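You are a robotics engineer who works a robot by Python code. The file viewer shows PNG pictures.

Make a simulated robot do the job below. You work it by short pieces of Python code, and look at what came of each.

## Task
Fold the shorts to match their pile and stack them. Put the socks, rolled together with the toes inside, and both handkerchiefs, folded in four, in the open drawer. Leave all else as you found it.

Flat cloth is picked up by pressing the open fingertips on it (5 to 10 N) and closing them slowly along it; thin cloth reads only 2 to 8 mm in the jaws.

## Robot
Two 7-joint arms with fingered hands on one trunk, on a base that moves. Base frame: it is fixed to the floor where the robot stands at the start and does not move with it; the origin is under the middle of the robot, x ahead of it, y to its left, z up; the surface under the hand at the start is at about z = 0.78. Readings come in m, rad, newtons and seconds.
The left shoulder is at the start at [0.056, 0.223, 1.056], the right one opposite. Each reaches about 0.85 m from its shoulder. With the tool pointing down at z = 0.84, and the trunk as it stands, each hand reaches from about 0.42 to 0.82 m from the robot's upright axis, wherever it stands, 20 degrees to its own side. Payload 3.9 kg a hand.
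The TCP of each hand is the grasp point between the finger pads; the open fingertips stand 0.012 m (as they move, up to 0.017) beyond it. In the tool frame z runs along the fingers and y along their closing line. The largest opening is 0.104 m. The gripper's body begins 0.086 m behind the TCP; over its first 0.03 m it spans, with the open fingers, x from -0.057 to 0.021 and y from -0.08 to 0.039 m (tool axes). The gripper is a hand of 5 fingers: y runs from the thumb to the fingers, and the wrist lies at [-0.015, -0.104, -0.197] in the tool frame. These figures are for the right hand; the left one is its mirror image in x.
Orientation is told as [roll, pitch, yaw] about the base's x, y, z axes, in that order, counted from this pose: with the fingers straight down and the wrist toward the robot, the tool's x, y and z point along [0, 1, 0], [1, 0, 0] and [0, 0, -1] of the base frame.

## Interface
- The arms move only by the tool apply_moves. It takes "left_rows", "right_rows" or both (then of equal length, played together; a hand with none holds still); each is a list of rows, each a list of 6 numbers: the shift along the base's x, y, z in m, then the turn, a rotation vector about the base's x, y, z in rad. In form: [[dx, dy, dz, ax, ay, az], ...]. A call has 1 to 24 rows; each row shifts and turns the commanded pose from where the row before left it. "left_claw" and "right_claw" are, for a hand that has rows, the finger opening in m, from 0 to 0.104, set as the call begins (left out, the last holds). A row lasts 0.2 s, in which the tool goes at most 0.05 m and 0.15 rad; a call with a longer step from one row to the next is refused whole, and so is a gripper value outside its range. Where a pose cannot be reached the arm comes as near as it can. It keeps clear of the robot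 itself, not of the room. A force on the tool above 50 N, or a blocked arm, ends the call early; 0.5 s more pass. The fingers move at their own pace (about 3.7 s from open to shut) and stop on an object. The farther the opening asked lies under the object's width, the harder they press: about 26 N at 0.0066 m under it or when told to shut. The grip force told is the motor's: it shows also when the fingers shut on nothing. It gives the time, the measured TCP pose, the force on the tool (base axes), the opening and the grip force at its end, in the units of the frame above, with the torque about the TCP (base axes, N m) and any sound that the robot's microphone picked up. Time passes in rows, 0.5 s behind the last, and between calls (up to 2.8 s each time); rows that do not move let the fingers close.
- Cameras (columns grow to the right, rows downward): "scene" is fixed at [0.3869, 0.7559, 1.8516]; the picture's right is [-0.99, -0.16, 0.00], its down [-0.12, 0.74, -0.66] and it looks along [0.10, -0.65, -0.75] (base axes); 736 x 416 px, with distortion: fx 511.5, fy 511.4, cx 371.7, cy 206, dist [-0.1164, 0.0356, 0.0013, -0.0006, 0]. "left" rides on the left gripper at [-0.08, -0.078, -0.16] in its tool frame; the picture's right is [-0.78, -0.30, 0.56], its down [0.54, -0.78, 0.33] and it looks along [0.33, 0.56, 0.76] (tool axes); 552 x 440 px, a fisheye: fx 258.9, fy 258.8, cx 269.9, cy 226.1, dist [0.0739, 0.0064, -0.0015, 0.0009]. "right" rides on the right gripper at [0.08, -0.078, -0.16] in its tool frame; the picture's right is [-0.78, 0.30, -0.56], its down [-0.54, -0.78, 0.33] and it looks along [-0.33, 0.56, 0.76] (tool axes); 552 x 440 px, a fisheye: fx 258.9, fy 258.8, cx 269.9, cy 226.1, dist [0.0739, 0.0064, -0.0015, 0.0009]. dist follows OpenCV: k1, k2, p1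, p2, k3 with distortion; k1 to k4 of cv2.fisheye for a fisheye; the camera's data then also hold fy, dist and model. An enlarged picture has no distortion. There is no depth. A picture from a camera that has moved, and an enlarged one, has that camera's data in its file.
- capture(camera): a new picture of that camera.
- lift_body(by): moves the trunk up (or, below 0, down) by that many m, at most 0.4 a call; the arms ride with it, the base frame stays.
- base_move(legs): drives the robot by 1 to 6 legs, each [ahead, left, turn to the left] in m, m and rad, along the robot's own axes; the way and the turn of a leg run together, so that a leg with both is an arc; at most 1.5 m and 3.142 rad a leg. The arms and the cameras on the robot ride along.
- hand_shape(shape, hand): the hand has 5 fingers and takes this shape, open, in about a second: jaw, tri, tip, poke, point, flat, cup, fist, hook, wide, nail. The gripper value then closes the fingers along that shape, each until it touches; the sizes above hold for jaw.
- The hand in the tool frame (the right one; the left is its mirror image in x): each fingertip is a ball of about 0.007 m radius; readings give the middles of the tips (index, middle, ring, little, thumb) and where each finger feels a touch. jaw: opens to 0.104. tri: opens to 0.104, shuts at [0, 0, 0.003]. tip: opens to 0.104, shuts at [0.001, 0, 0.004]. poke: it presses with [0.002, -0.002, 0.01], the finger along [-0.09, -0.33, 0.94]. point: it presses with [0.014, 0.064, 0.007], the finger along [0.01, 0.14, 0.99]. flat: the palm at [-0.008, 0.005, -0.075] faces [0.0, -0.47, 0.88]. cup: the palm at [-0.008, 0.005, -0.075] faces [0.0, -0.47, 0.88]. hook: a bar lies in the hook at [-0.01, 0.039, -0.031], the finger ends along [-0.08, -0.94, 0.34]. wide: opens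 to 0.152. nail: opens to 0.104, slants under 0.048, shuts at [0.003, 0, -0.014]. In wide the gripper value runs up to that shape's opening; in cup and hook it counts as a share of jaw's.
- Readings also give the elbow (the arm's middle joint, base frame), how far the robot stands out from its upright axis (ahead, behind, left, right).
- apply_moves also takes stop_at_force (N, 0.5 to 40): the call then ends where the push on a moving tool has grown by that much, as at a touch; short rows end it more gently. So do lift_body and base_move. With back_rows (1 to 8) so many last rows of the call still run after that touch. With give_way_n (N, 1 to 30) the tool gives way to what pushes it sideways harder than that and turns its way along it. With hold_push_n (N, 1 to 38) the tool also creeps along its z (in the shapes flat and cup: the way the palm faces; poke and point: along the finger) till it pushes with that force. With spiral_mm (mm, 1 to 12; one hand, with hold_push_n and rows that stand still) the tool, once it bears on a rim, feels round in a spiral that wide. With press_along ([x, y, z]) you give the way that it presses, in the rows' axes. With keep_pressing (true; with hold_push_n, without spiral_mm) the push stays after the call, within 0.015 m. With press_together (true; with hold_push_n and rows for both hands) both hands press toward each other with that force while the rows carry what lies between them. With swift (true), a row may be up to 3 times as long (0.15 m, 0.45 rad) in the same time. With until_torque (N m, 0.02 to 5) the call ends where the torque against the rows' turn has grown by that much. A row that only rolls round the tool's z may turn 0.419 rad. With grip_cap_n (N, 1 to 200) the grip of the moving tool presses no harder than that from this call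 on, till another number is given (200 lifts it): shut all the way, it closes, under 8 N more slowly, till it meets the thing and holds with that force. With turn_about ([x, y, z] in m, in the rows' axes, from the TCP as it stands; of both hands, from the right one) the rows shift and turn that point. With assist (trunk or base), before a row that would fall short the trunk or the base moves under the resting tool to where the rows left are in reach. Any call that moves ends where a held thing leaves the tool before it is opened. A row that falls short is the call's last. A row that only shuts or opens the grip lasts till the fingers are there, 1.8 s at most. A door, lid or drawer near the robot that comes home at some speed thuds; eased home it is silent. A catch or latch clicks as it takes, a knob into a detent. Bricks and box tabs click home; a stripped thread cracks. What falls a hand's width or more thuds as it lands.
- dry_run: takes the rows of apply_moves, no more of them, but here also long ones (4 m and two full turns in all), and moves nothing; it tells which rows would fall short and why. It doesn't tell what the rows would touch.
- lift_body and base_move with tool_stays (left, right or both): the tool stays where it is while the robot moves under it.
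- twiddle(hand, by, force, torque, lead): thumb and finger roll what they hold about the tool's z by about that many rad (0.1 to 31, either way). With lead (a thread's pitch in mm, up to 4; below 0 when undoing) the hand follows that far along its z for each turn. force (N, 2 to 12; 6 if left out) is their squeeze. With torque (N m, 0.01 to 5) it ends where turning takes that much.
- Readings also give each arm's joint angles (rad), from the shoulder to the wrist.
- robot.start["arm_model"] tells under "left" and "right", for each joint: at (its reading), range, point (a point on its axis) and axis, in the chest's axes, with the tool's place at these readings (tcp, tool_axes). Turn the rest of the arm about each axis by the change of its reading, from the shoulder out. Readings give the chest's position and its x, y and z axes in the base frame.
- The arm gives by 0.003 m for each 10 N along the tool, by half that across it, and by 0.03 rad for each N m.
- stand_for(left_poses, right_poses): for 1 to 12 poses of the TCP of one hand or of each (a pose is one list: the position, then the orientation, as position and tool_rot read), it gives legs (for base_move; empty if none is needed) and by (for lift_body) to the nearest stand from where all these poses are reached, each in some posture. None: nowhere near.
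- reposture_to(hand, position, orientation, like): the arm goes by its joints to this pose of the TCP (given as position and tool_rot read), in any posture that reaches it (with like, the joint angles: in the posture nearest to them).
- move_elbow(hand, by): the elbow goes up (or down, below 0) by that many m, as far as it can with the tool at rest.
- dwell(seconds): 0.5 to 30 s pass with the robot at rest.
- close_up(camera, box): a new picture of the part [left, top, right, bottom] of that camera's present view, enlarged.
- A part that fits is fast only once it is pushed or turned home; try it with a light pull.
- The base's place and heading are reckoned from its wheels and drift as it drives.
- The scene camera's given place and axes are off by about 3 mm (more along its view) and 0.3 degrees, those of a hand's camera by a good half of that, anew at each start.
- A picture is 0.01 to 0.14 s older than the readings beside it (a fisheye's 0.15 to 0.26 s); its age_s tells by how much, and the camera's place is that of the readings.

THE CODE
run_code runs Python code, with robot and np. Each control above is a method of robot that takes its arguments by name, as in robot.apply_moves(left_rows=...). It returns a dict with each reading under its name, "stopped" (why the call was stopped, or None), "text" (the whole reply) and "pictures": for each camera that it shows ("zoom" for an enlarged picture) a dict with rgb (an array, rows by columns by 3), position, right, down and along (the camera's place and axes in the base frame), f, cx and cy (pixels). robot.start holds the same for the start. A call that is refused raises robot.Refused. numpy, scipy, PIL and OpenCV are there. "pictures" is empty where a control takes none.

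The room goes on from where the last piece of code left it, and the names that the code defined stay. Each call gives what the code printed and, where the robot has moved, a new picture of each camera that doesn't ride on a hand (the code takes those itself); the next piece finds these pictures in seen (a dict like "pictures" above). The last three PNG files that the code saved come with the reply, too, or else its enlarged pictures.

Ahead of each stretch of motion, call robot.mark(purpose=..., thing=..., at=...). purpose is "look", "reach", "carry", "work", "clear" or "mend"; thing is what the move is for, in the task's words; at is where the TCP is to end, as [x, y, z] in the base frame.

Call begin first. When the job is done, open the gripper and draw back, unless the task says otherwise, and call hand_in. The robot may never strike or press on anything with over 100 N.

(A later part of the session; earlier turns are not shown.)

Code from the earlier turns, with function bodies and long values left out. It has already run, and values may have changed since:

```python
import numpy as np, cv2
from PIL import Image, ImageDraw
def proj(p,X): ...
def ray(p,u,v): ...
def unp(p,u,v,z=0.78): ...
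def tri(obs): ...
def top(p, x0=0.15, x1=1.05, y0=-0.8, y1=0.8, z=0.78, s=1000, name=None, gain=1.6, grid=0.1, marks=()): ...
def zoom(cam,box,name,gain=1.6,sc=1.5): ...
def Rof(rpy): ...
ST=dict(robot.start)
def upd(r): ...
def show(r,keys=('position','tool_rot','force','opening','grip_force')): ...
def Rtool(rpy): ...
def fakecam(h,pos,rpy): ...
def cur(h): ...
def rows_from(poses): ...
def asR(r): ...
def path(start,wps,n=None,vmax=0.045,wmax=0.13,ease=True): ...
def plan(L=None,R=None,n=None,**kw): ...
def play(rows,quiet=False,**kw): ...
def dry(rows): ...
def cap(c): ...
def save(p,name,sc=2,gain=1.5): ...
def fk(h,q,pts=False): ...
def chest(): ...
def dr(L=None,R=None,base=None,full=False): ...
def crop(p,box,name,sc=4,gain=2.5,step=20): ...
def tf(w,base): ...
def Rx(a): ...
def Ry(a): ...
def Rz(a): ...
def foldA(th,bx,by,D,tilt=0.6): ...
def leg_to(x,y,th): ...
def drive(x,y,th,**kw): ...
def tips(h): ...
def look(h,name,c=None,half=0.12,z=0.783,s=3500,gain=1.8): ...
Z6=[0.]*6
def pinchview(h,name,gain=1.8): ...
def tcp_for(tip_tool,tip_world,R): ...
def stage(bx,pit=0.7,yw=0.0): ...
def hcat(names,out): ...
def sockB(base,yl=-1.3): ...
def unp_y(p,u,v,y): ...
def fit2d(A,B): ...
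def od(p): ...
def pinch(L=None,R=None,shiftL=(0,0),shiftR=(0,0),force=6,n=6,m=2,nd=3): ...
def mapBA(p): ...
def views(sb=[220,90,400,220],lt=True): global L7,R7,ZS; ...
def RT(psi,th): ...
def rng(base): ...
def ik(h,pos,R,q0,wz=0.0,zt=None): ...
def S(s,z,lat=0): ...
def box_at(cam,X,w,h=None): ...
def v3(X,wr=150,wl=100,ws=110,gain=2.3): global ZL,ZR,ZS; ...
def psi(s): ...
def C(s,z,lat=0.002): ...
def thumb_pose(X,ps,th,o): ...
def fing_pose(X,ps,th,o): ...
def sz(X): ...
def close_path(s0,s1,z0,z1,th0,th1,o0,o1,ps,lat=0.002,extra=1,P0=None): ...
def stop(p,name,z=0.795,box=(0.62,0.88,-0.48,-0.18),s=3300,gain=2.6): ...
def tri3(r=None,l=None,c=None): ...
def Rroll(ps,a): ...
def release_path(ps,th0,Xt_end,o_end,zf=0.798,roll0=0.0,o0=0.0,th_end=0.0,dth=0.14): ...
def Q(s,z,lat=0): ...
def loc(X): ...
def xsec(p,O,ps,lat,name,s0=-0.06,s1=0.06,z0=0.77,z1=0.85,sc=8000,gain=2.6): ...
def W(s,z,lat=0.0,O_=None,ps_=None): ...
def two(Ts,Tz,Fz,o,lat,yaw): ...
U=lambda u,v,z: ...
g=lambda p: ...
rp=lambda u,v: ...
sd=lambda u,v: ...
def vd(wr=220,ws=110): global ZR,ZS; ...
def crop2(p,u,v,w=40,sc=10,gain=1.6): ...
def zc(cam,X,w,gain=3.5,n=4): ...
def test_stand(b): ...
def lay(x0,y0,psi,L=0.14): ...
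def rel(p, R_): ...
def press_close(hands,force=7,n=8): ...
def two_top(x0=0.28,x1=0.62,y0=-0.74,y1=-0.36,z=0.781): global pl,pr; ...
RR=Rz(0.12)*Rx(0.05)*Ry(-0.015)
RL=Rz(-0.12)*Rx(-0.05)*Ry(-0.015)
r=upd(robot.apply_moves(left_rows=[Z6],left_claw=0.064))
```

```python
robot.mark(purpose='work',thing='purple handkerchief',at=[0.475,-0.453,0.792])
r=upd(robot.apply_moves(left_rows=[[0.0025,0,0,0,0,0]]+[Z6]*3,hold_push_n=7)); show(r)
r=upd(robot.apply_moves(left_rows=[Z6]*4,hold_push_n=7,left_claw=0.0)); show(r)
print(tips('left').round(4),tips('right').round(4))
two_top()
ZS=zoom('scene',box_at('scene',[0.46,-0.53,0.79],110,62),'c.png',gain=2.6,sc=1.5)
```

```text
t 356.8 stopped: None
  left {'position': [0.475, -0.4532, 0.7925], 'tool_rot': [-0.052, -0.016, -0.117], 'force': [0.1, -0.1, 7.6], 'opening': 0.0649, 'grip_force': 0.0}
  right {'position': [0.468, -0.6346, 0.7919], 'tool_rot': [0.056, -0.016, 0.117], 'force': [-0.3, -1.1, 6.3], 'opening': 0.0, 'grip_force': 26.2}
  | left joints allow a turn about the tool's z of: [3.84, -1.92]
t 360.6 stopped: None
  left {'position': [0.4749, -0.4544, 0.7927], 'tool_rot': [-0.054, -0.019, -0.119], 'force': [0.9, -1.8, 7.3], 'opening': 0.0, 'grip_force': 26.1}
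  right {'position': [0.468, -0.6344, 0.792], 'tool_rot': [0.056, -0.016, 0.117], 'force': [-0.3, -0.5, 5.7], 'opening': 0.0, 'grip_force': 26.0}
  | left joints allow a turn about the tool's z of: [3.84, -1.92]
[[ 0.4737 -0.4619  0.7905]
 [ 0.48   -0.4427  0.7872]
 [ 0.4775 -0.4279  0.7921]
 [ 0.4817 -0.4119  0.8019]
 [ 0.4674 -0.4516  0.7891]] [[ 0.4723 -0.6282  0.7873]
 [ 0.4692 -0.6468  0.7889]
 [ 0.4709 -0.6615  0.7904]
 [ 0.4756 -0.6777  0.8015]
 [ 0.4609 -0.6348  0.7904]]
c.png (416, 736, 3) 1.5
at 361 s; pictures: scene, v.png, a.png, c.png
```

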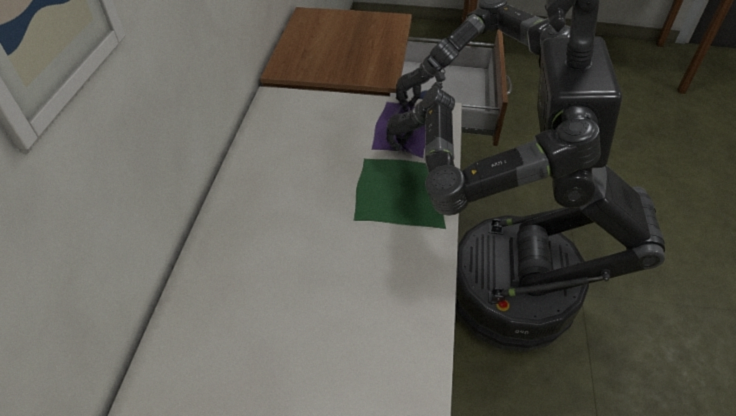

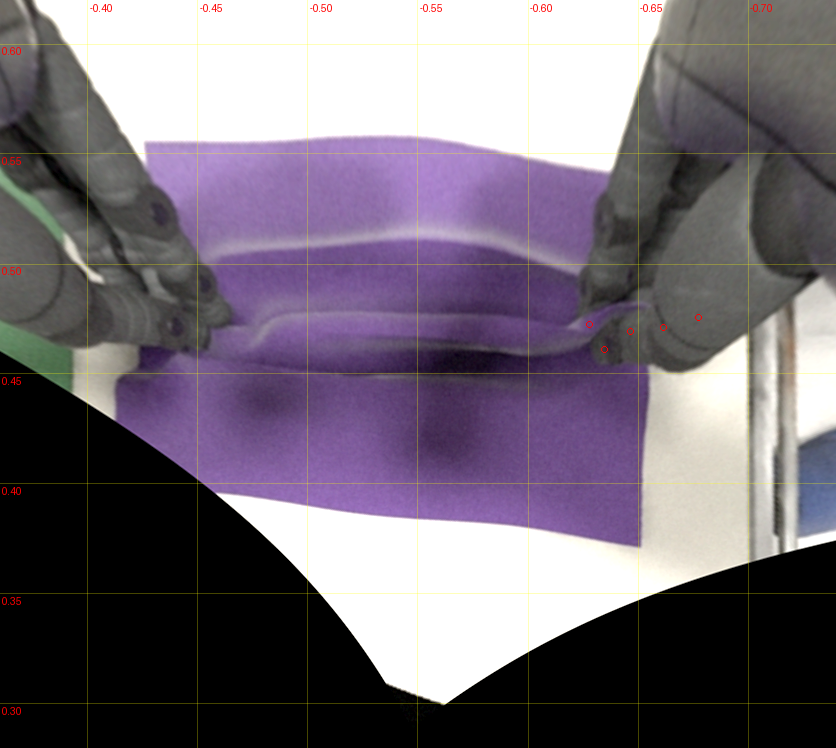

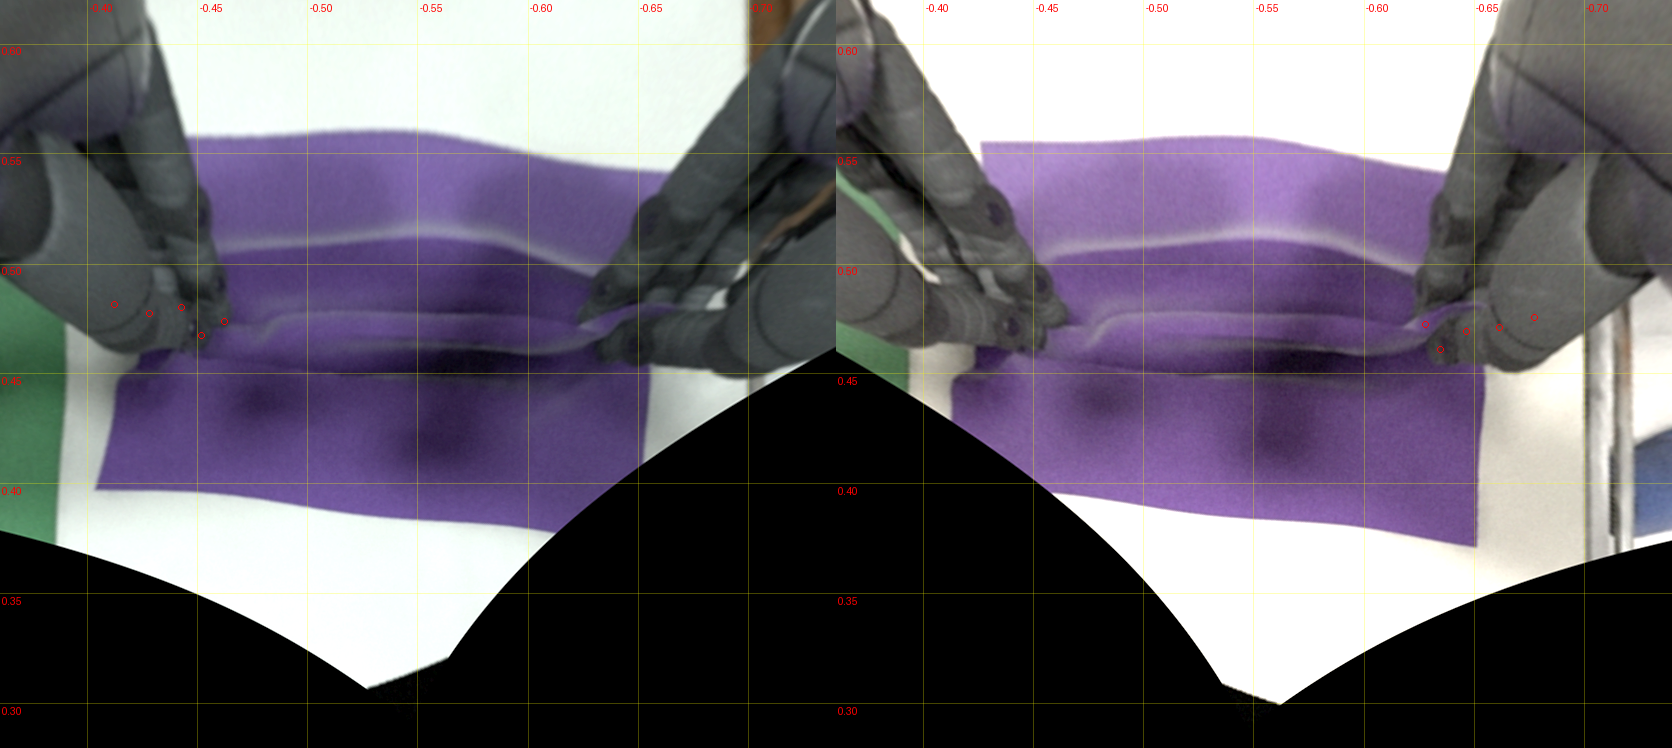

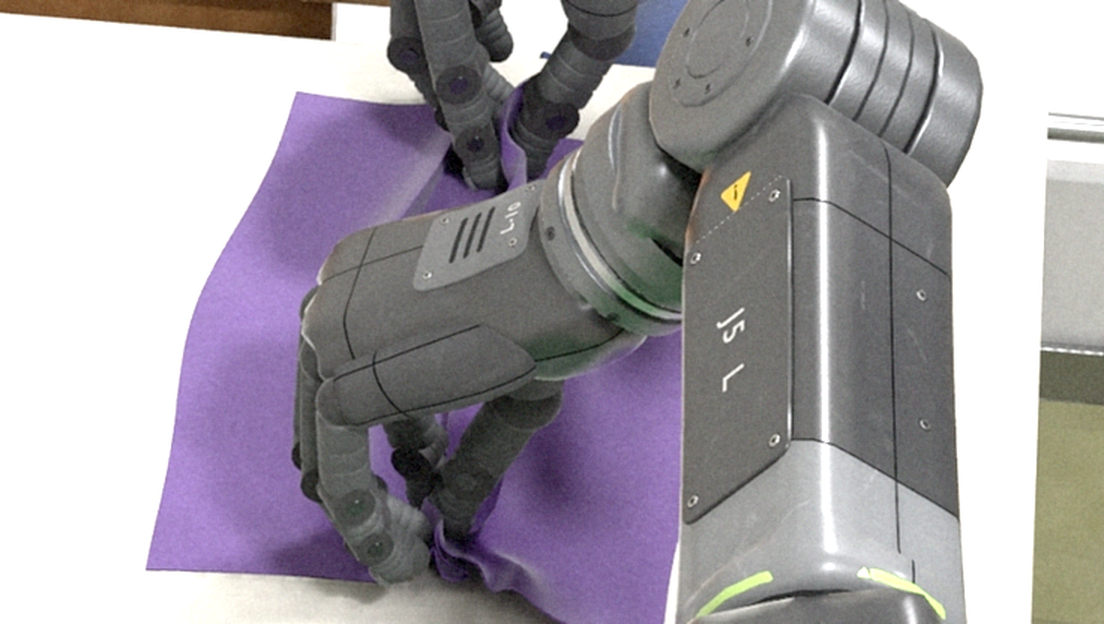

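```python
a=zc('left',cur('left')[0],70,gain=3.6,n=2); b=zc('right',cur('left')[0],60,gain=3.0,n=2)
Image.fromarray(np.hstack([a,b])).resize((1700,850),Image.LANCZOS).save('a.png')
ZS=zoom('scene',box_at('scene',[0.47,-0.44,0.79],50,28),'c.png',gain=3.2,sc=1.5)
```

```text
c.png (416, 736, 3) 1.5
at 361 s; pictures: a.png, c.png
```

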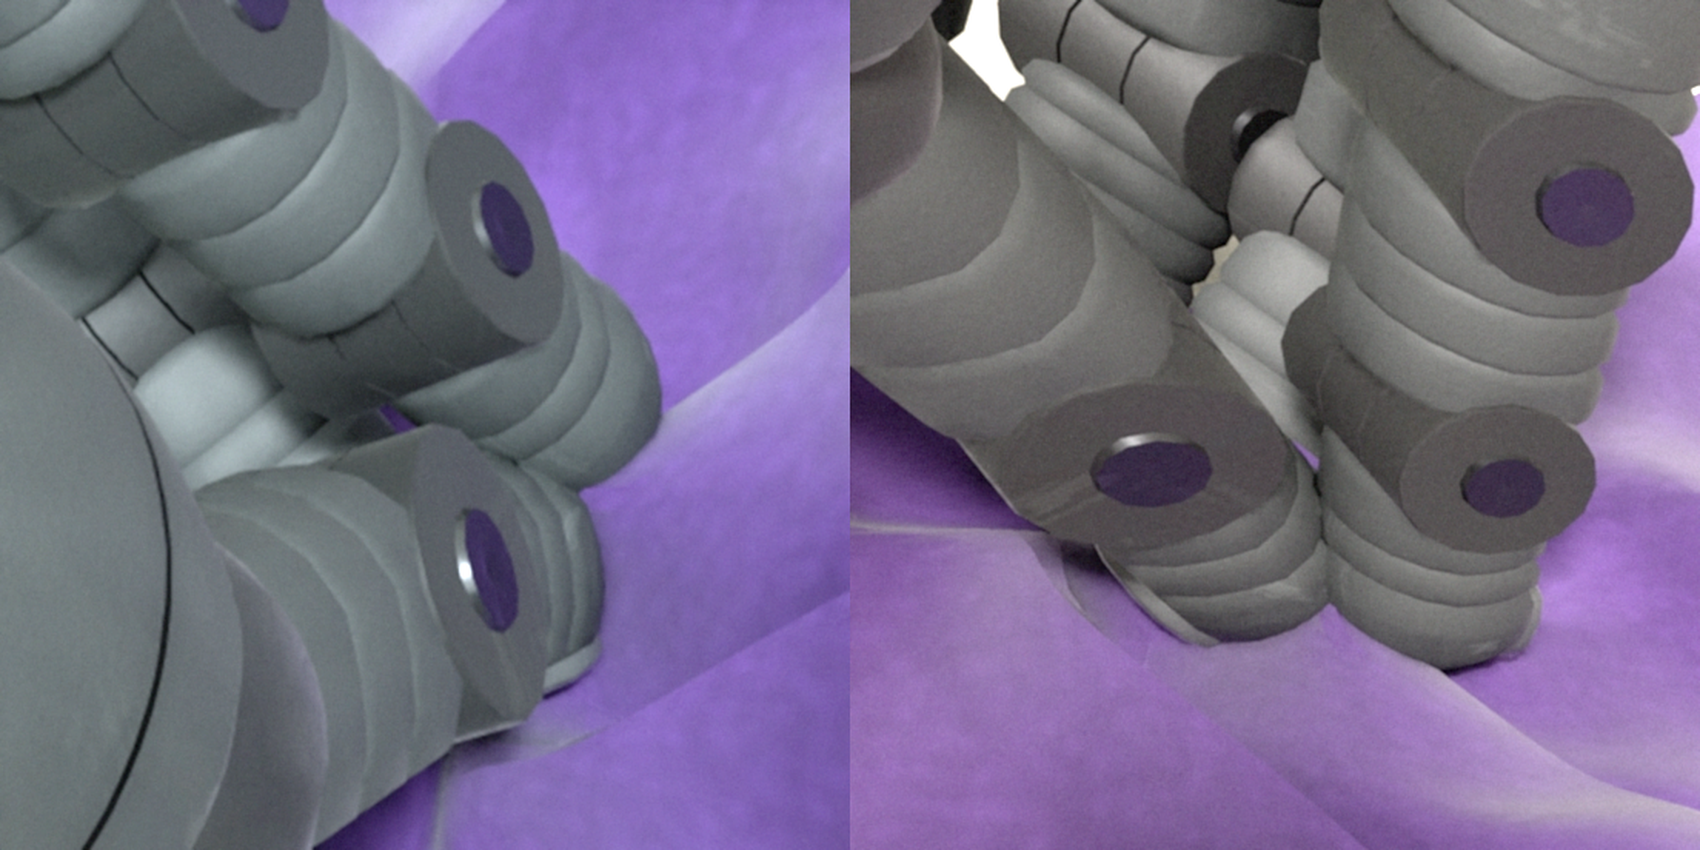

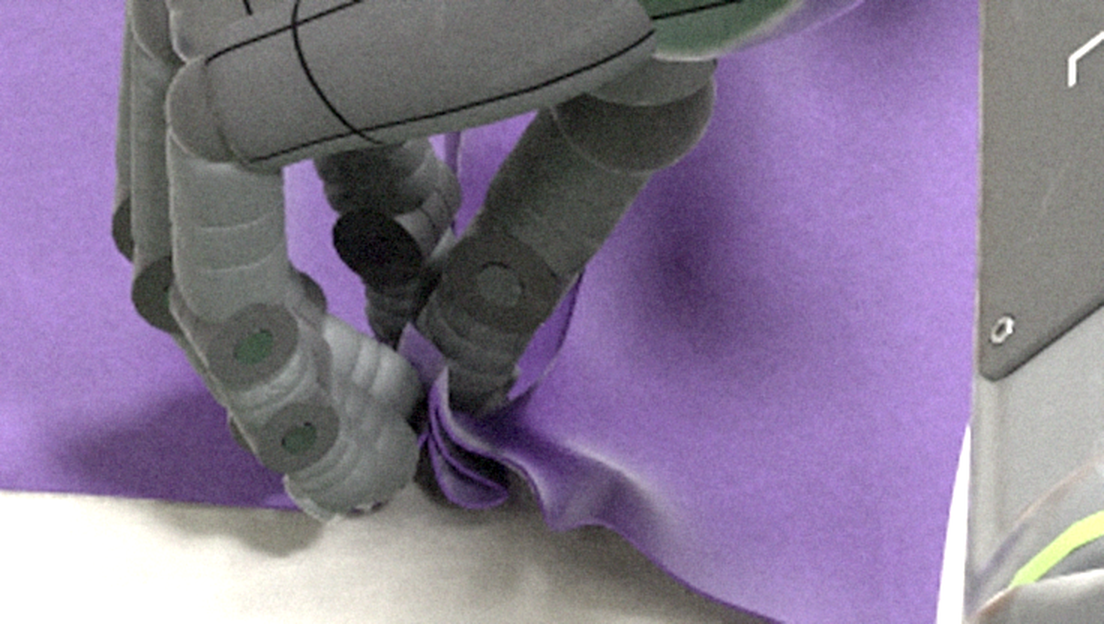

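```python
pL,RL_=cur('left'); pR,RR_=cur('right')
rows=plan(L=[(pL+[0,0,0.06],RL),((0.455,pL[1]+0.001,0.925),RL)],R=[(pR+[0,0,0.06],RR),((0.452,pR[1]-0.001,0.925),RR)],vmax=0.018); d_=dry(rows)
robot.mark(purpose='work',thing='purple handkerchief',at=[0.452,-0.635,0.925])
play(rows)
pl=cap('left'); pr=cap('right')
Image.fromarray(np.hstack([g(pl),g(pr)])).resize((1766,704),Image.LANCZOS).save('a.png')
ZS=zoom('scene',box_at('scene',[0.46,-0.53,0.86],130,74),'c.png',gain=2.6,sc=1.5)
```

```text
9 rows: every row is in reach
t 363.6 stopped: None
  left {'position': [0.4547, -0.4515, 0.9203], 'tool_rot': [-0.042, -0.014, -0.117], 'force': [0.5, -0.5, 0.4], 'opening': 0.0, 'grip_force': 26.0}
  right {'position': [0.4521, -0.6362, 0.9216], 'tool_rot': [0.049, -0.012, 0.119], 'force': [0.0, -0.4, -0.2], 'opening': 0.0, 'grip_force': 25.9}
  | left joints allow a turn about the tool's z of: [3.84, -2.269]
  | right joints allow a turn about the tool's z of: [2.094, -3.665]
c.png (416, 736, 3) 1.5
at 364 s; pictures: scene, a.png, c.png
```

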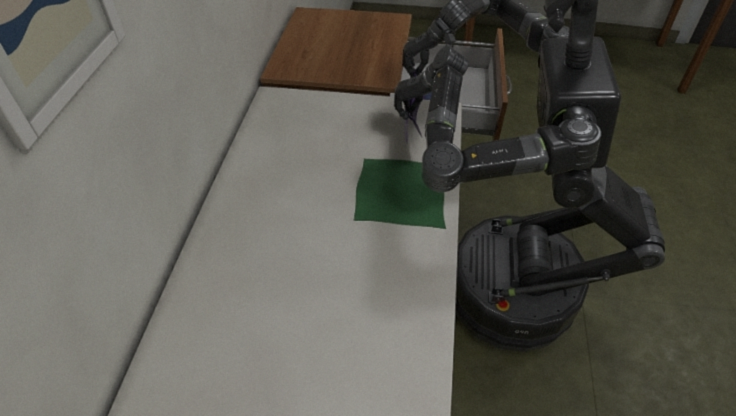

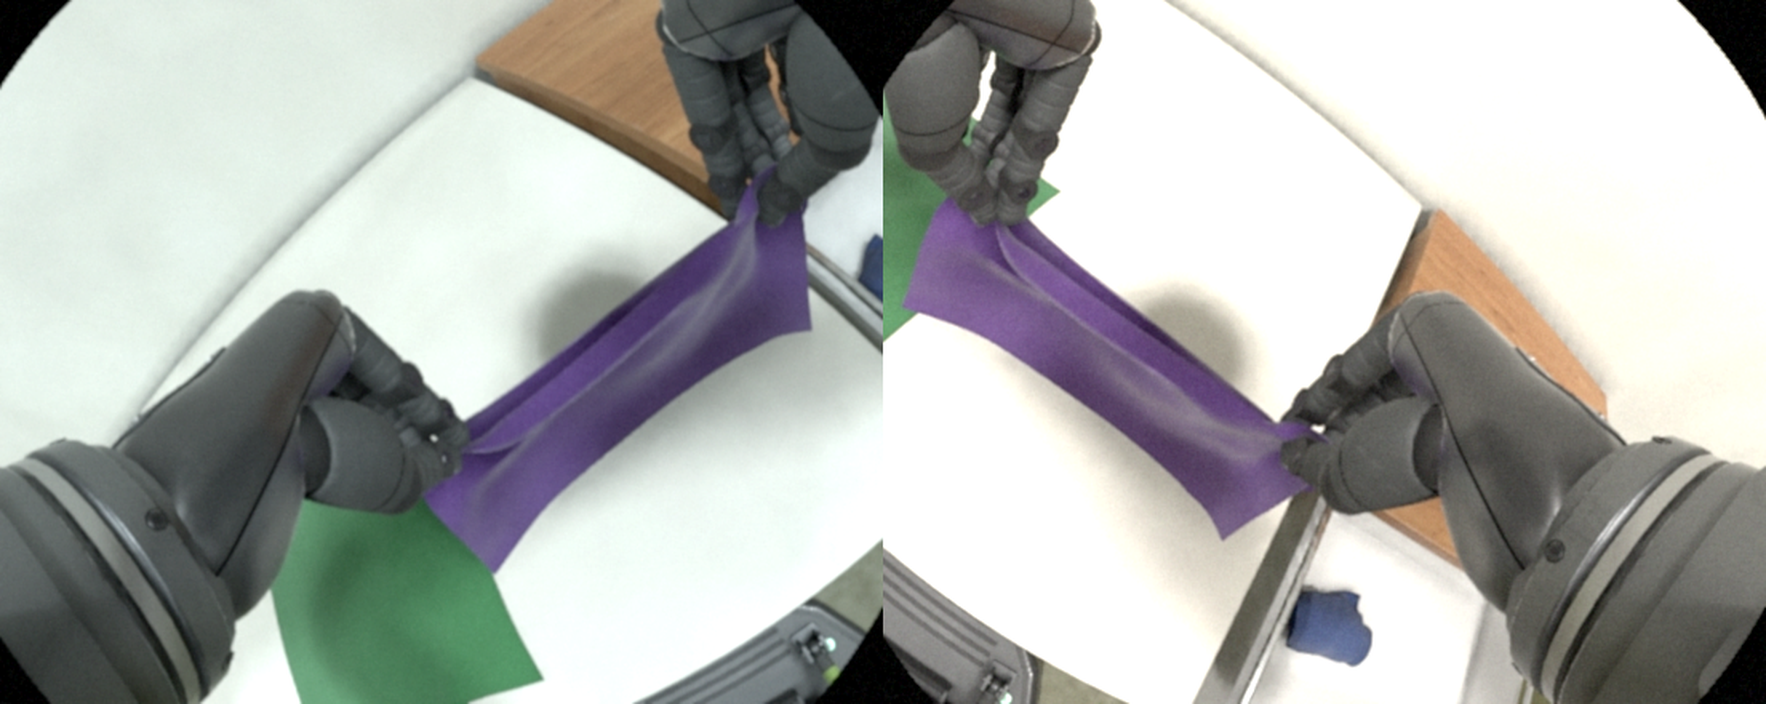

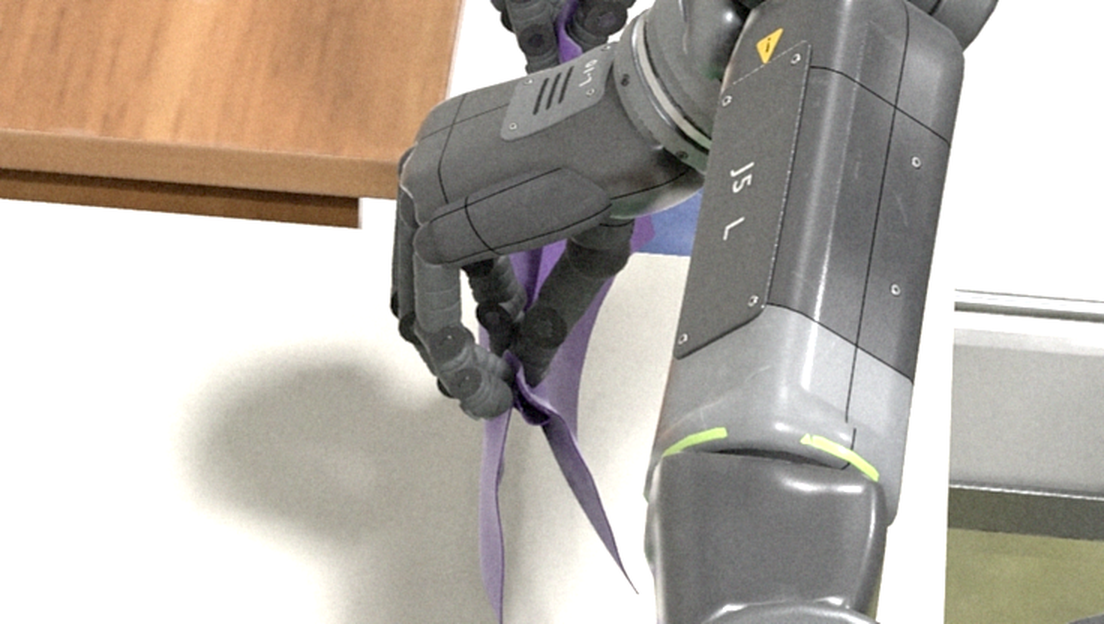

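```python
lp=lambda u,v:(pl,u/1.6-.19,v/1.6-.19); rp=lambda u,v:(pr,(u-883)/1.6-.19,v/1.6-.19)
NL,er=tri([lp(497,574),rp(903,305)]); print('near-left',NL.round(3),er)
NR,er=tri([lp(811,331),rp(1223,541)]); print('near-right',NR.round(3),er)
ZS=zoom('scene',box_at('scene',[0.45,-0.44,0.86],90,51),'c.png',gain=3,sc=1.8)
a=zc('right',[0.455,-0.50,0.91],130,gain=3.0,n=2); b=zc('left',[0.455,-0.58,0.91],130,gain=3.5,n=2)
Image.fromarray(np.hstack([a,b])).resize((1700,850),Image.LANCZOS).save('a.png')
```

```text
near-left [ 0.401 -0.415  0.84 ] [array([-0.4, -0.9]), array([-0.8,  0.7])]
near-right [ 0.411 -0.657  0.816] [array([-0.1, -0.1]), array([-0.1,  0.1])]
c.png (416, 736, 3) 1.8
at 364 s; pictures: c.png, a.png
```

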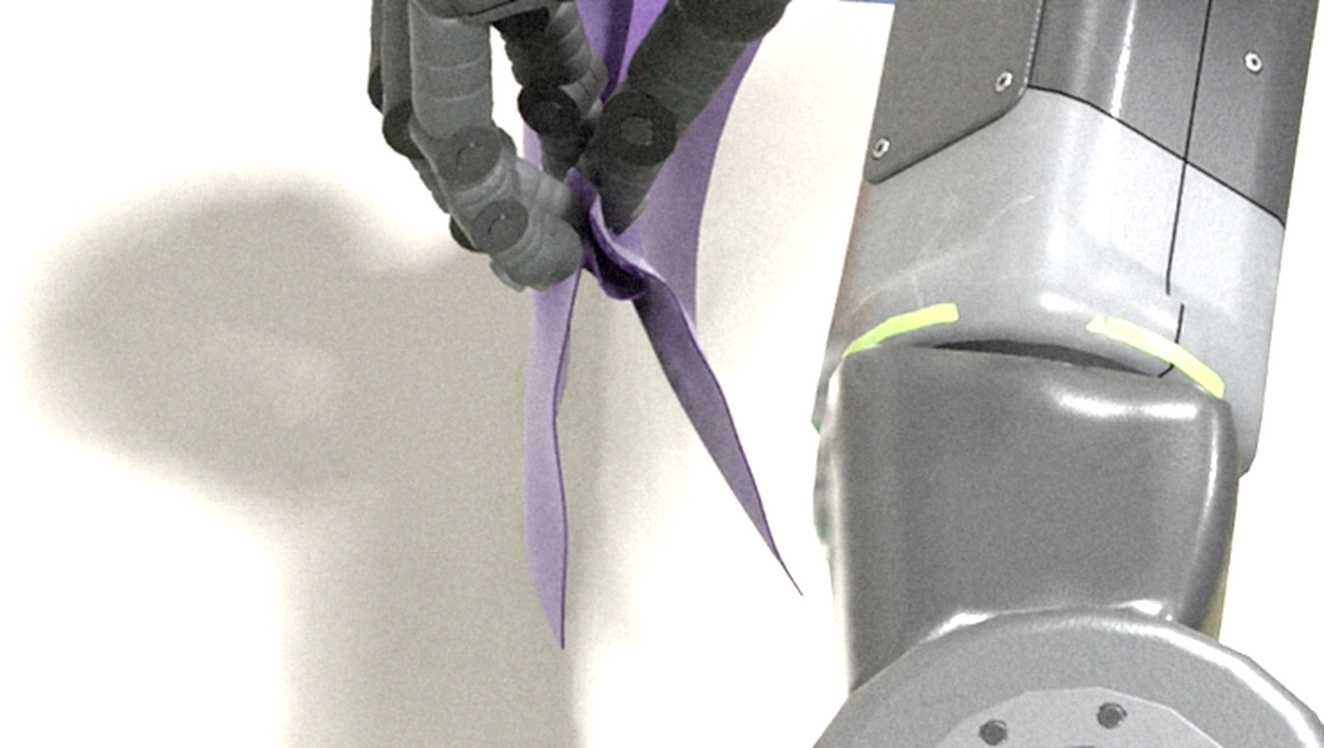

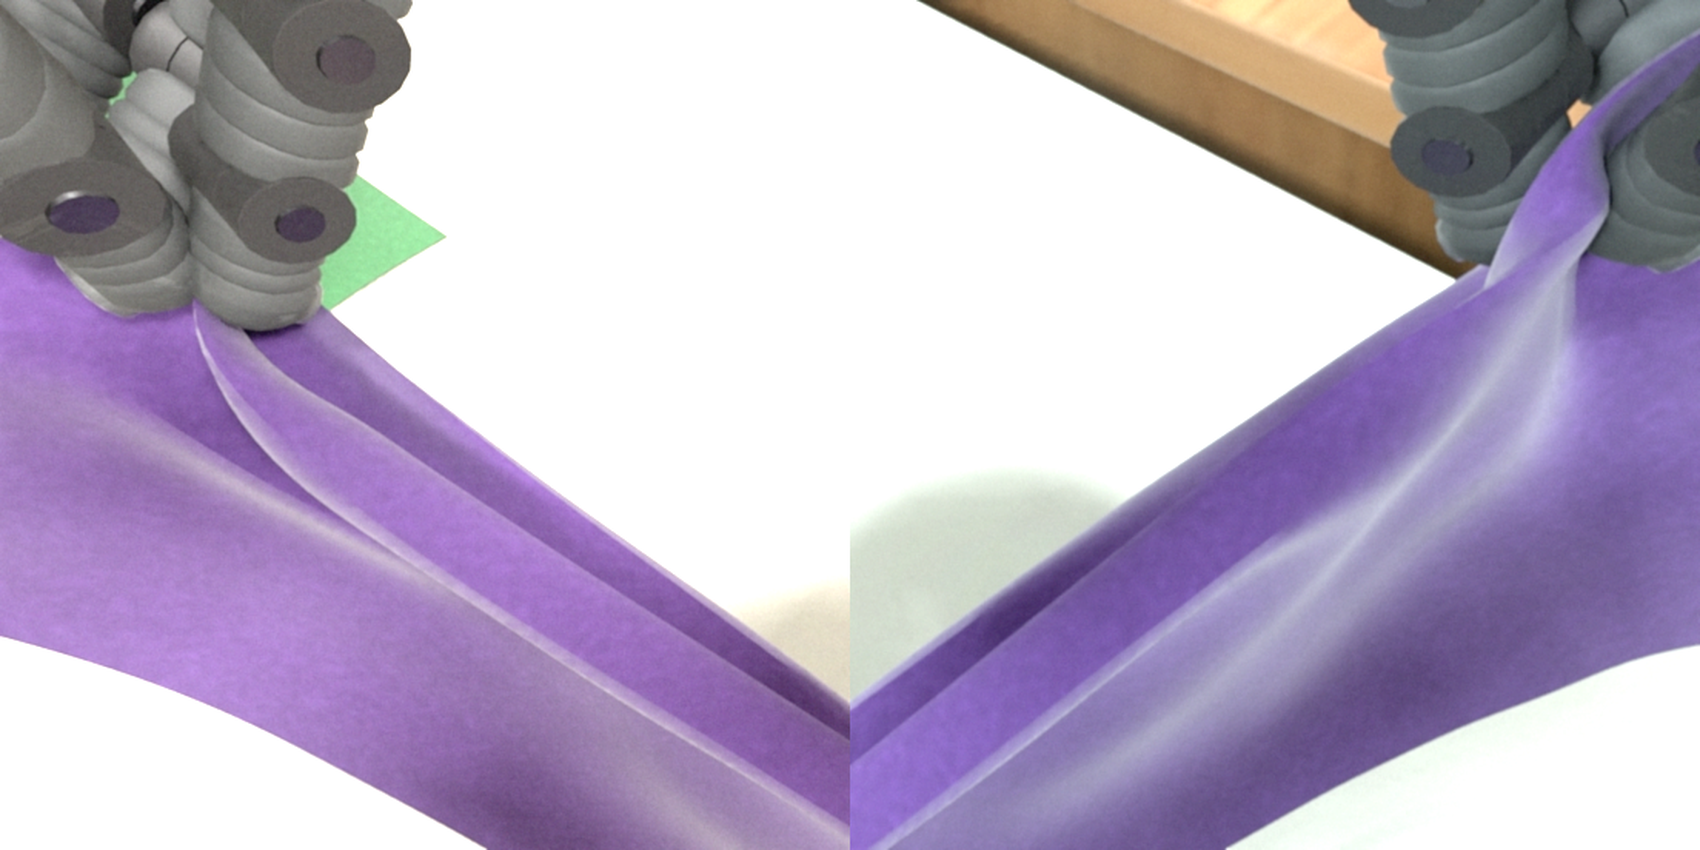

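```python
def RH(h,th,roll=0.1,yaw=0.0):
    s=1 if h=='right' else -1; return Rz(s*yaw)*Rx(s*roll)*Ry(th)
yl=cur('left')[0][1]; yr=cur('right')[0][1]
def laywp(h,y,x0,x1): return [((x0,y,0.895),RH(h,0.05,0.07,0.07)),((x0+0.035,y,0.862),RH(h,0.2,0.09,0.04)),((x0+0.078,y,0.826),RH(h,0.38,0.1,0.0)),((x1,y,0.800),RH(h,0.48,0.1,0.0))]
rows=plan(L=laywp('left',yl+0.006,0.44,0.553),R=laywp('right',yr+0.005,0.44,0.558),vmax=0.018,wmax=0.1); d_=dry(rows)
if 'every row' in d_:
    robot.mark(purpose='work',thing='purple handkerchief',at=[0.558,float(yr+0.005),0.80])
    play(rows); print(tips('left').round(4),tips('right').round(4))
    two_top(x0=0.36,x1=0.66)
    ZS=zoom('scene',box_at('scene',[0.51,-0.53,0.79],110,62),'c.png',gain=2.6,sc=1.5)
```

```text
12 rows: every row is in reach
t 366.6 stopped: None
  left {'position': [0.5521, -0.4462, 0.8004], 'tool_rot': [-0.115, 0.483, -0.049], 'force': [-0.2, -0.6, 1.3], 'opening': 0.0, 'grip_force': 26.3}
  right {'position': [0.5575, -0.6308, 0.8], 'tool_rot': [0.112, 0.473, 0.056], 'force': [-1.1, -0.8, 0.0], 'opening': 0.0, 'grip_force': 26.5}
  | left joints allow a turn about the tool's z of: [1.396, -1.047]
  | right joints allow a turn about the tool's z of: [1.571, -1.396]
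[[ 0.5507 -0.4539  0.799 ]
 [ 0.5529 -0.4344  0.7931]
 [ 0.5518 -0.4196  0.7987]
 [ 0.559  -0.403   0.8053]
 [ 0.5441 -0.4441  0.8005]] [[ 0.5605 -0.6234  0.7934]
 [ 0.5567 -0.6435  0.7973]
 [ 0.5573 -0.658   0.7973]
 [ 0.5655 -0.6748  0.805 ]
 [ 0.5513 -0.6297  0.8018]]
c.png (416, 736, 3) 1.5
at 367 s; pictures: scene, v.png, a.png, c.png
```

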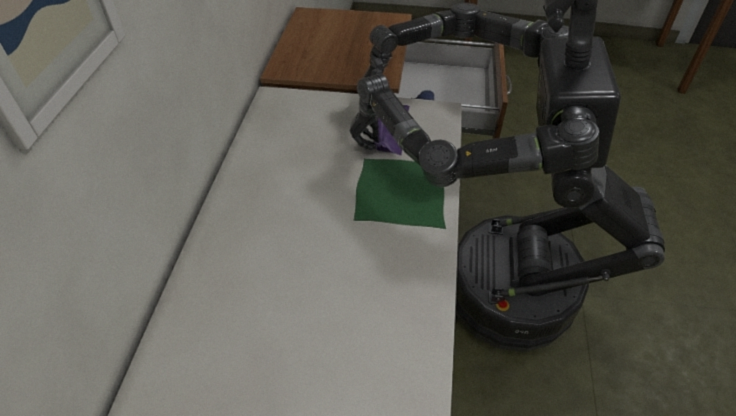

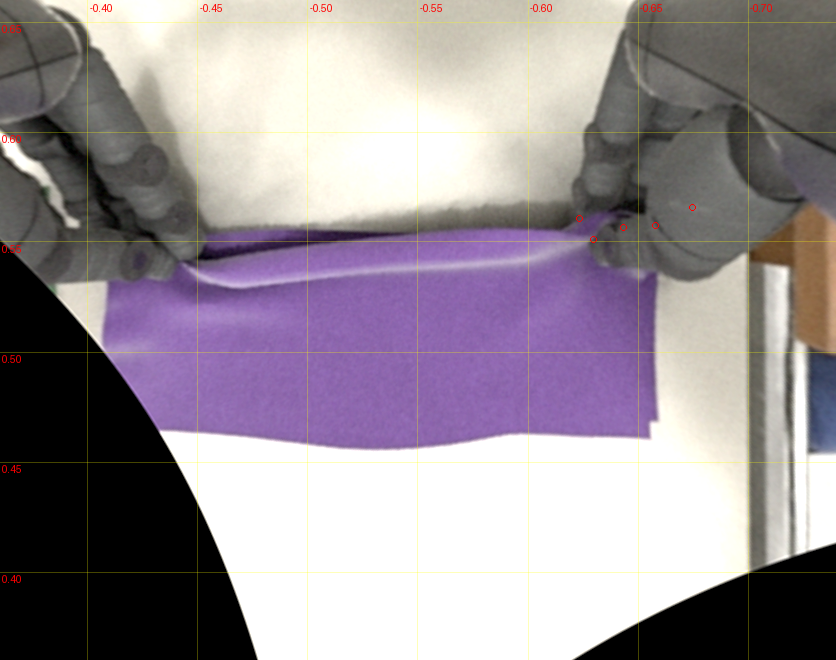

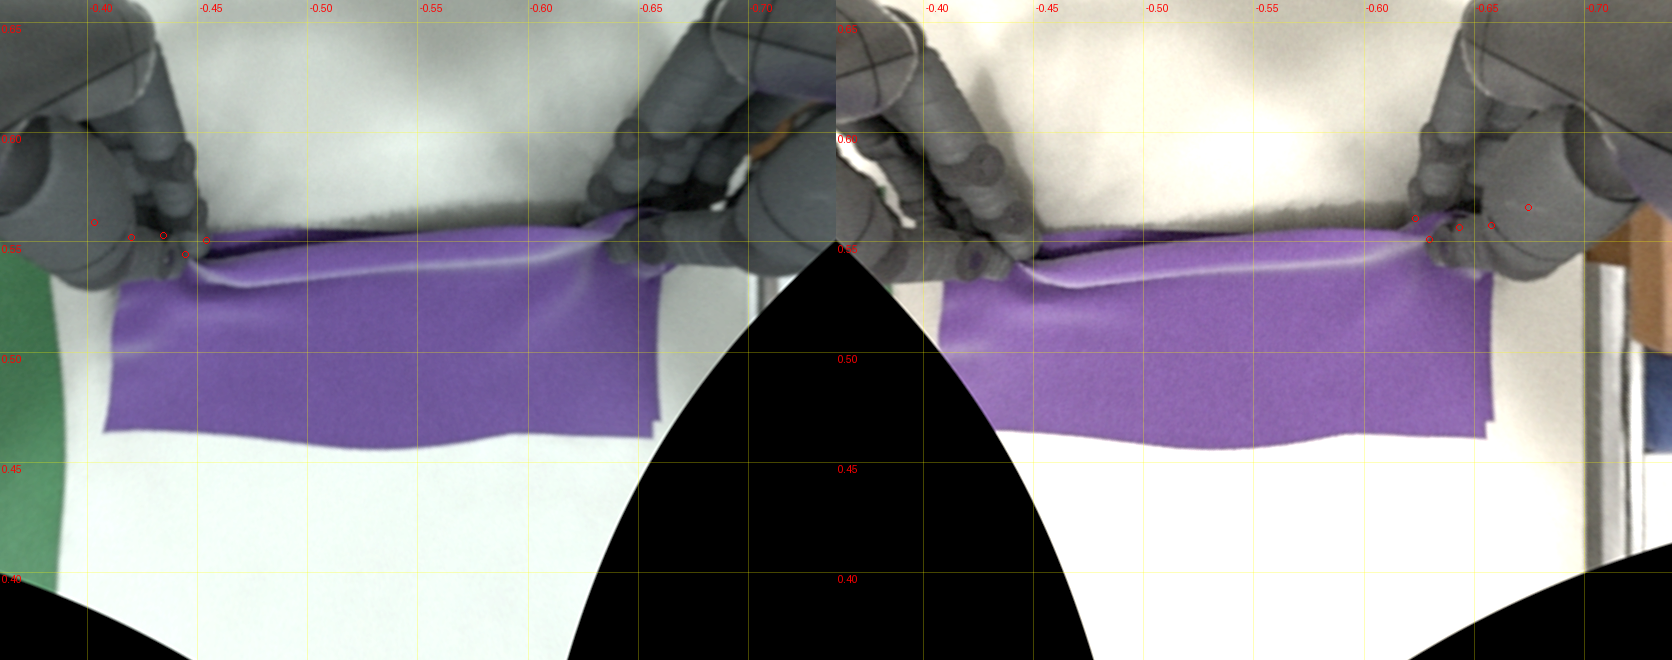

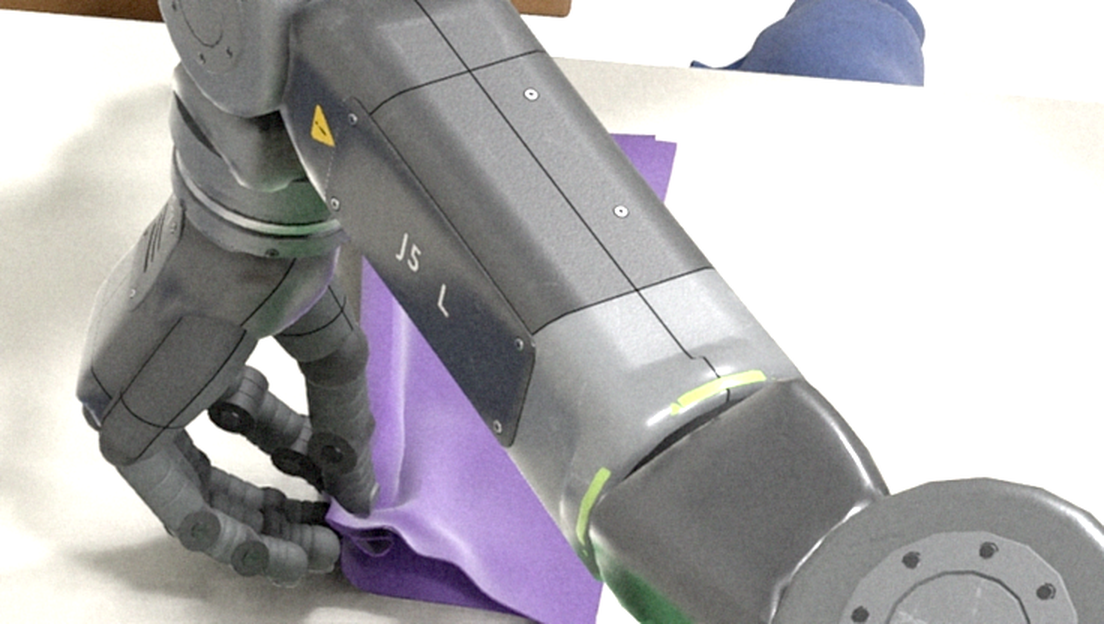

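```python
def rel2(h,o_end=0.05,th0=0.48,zt=0.796,zf=0.7925,roll=0.1,n=9,th_end=0.0):
    X0=tips(h)[4]; poses=[cur(h)]
    for k in range(1,n+1):
        o=min(o_end,0.0056*k); th=max(th_end,th0-0.085*k); X=X0.copy(); X[2]=max(X0[2]+(zt-X0[2])*min(1,k/5),zf+(o+0.015)*np.sin(th))
        R_=RH(h,th,roll); poses.append((tcp_for([0,-(o/2+0.0075),0.0035],X,R_),R_))
    return rows_from(poses)
rows={'left_rows':rel2('left'),'right_rows':rel2('right')}; d_=dry(rows)
robot.mark(purpose='clear',thing='purple handkerchief',at=[0.584,-0.63,0.80])
play(rows,left_claw=0.05,right_claw=0.05); print(tips('left').round(4),tips('right').round(4))
two_top(x0=0.36,x1=0.66)
ZS=zoom('scene',box_at('scene',[0.53,-0.50,0.79],100,56),'c.png',gain=2.6,sc=1.5)
```

```text
9 rows: every row is in reach
t 368.8 stopped: None
  left {'position': [0.5771, -0.4434, 0.7991], 'tool_rot': [-0.098, 0.002, -0.005], 'force': [0.4, -0.8, 0.2], 'opening': 0.05, 'grip_force': 0.0}
  right {'position': [0.5836, -0.6306, 0.7998], 'tool_rot': [0.096, 0.007, -0.002], 'force': [-0.4, -0.3, -0.2], 'opening': 0.0502, 'grip_force': 0.1}
  | left joints allow a turn about the tool's z of: [2.094, -1.745]
  | right joints allow a turn about the tool's z of: [2.269, -2.094]
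[[ 0.6087 -0.4497  0.7958]
 [ 0.6088 -0.4332  0.7939]
 [ 0.6098 -0.4171  0.7962]
 [ 0.6103 -0.3998  0.8075]
 [ 0.5446 -0.4437  0.7962]] [[ 0.6161 -0.6237  0.7956]
 [ 0.6158 -0.6414  0.7941]
 [ 0.6164 -0.6574  0.7969]
 [ 0.6159 -0.675   0.8074]
 [ 0.5513 -0.6296  0.797 ]]
c.png (416, 736, 3) 1.5
at 369 s; pictures: scene, v.png, a.png, c.png
```

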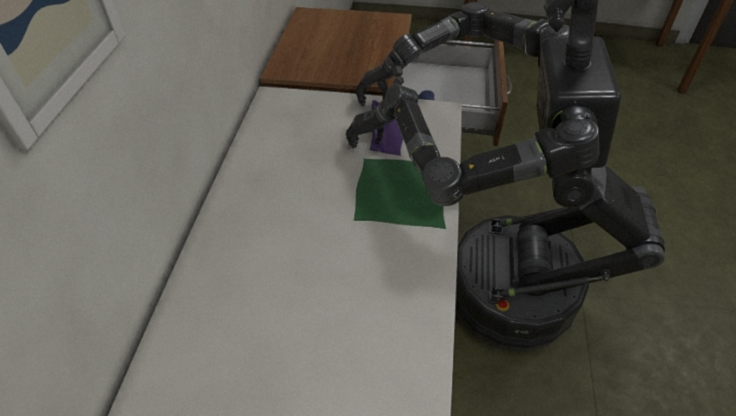

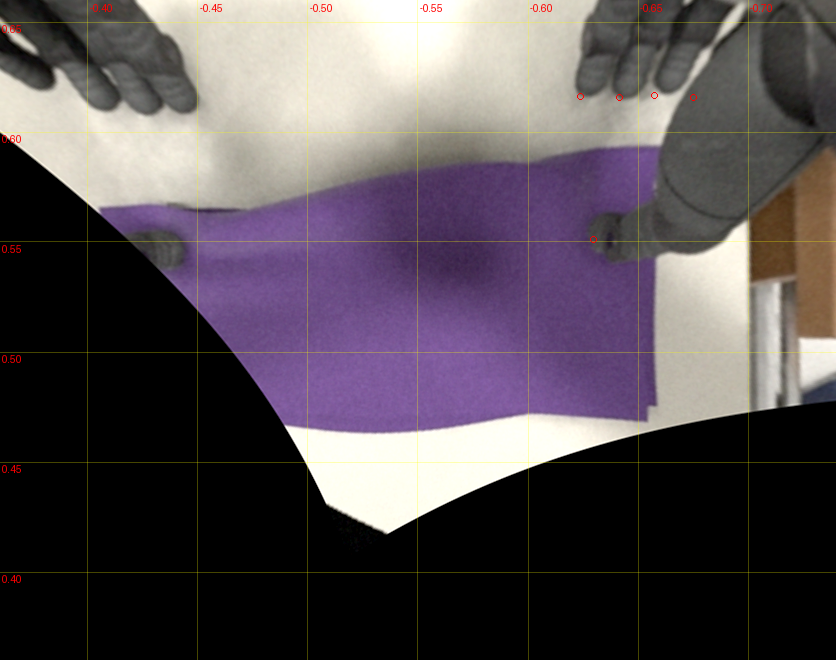

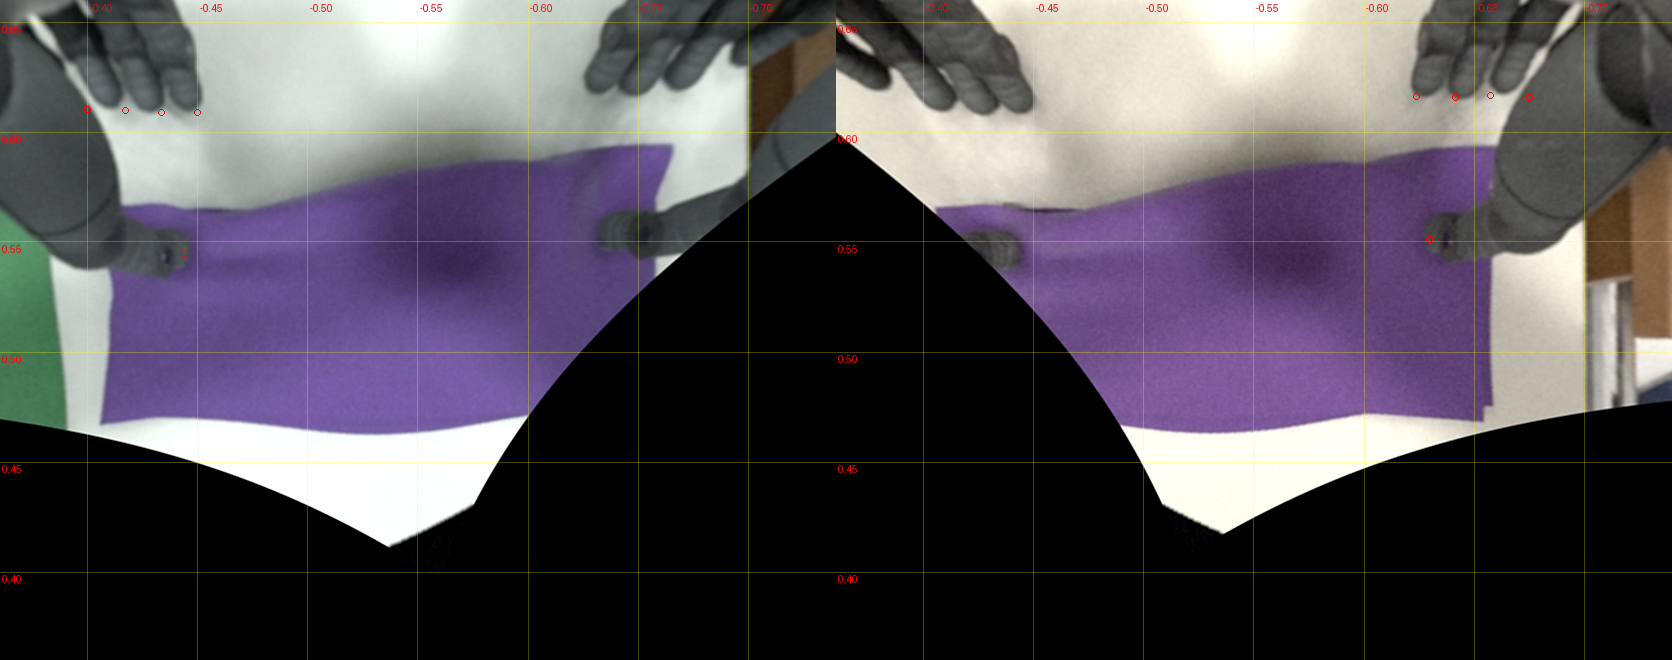

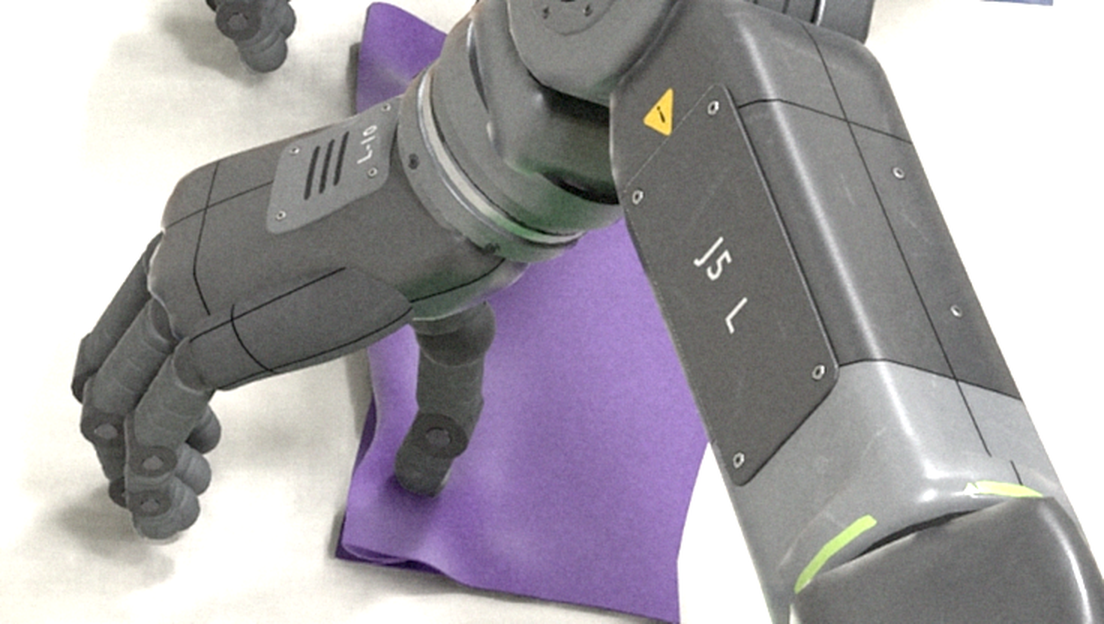

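```python
pL,_=cur('left'); pR,_=cur('right')
RG_L=Rz(-0.12+0.04)*Rx(-0.05)*Ry(-0.015)
rows=plan(L=[(pL+[-0.005,0.005,0.045],RH('left',0,0.1)),((0.52,-0.32,0.875),RH('left',0,0.07,0.05)),((0.44,-0.165,0.87),RG_L)],
          R=[(pR+[-0.005,0,0.04],RH('right',0,0.08,0.1)),((0.555,-0.595,0.86),RT(0.7,0)),((0.519,-0.535,0.84),RT(1.57,-0.015))],vmax=0.04,wmax=0.135); d_=dry(rows)
robot.mark(purpose='reach',thing='purple handkerchief',at=[0.519,-0.533,0.792])
play(rows,left_claw=0.064,right_claw=0.064)
two_top(x0=0.40,x1=0.66,y0=-0.72,y1=-0.36,z=0.783)
ZS=zoom('scene',box_at('scene',[0.53,-0.52,0.79],100,56),'c.png',gain=2.6,sc=1.5)
```

```text
13 rows: every row is in reach
t 372.7 stopped: None
  left {'position': [0.4411, -0.164, 0.8705], 'tool_rot': [-0.056, -0.019, -0.072], 'force': [0.7, -0.6, 0.5], 'opening': 0.0619, 'grip_force': 0.1}
  right {'position': [0.5198, -0.5345, 0.8404], 'tool_rot': [0.003, -0.016, 1.571], 'force': [-0.1, -0.7, -0.3], 'opening': 0.0619, 'grip_force': 0.1}
  | left joints allow a turn about the tool's z of: [3.665, -2.094]
  | right joints allow a turn about the tool's z of: [3.665, -2.094]
c.png (416, 736, 3) 1.5
at 373 s; pictures: scene, v.png, a.png, c.png
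```

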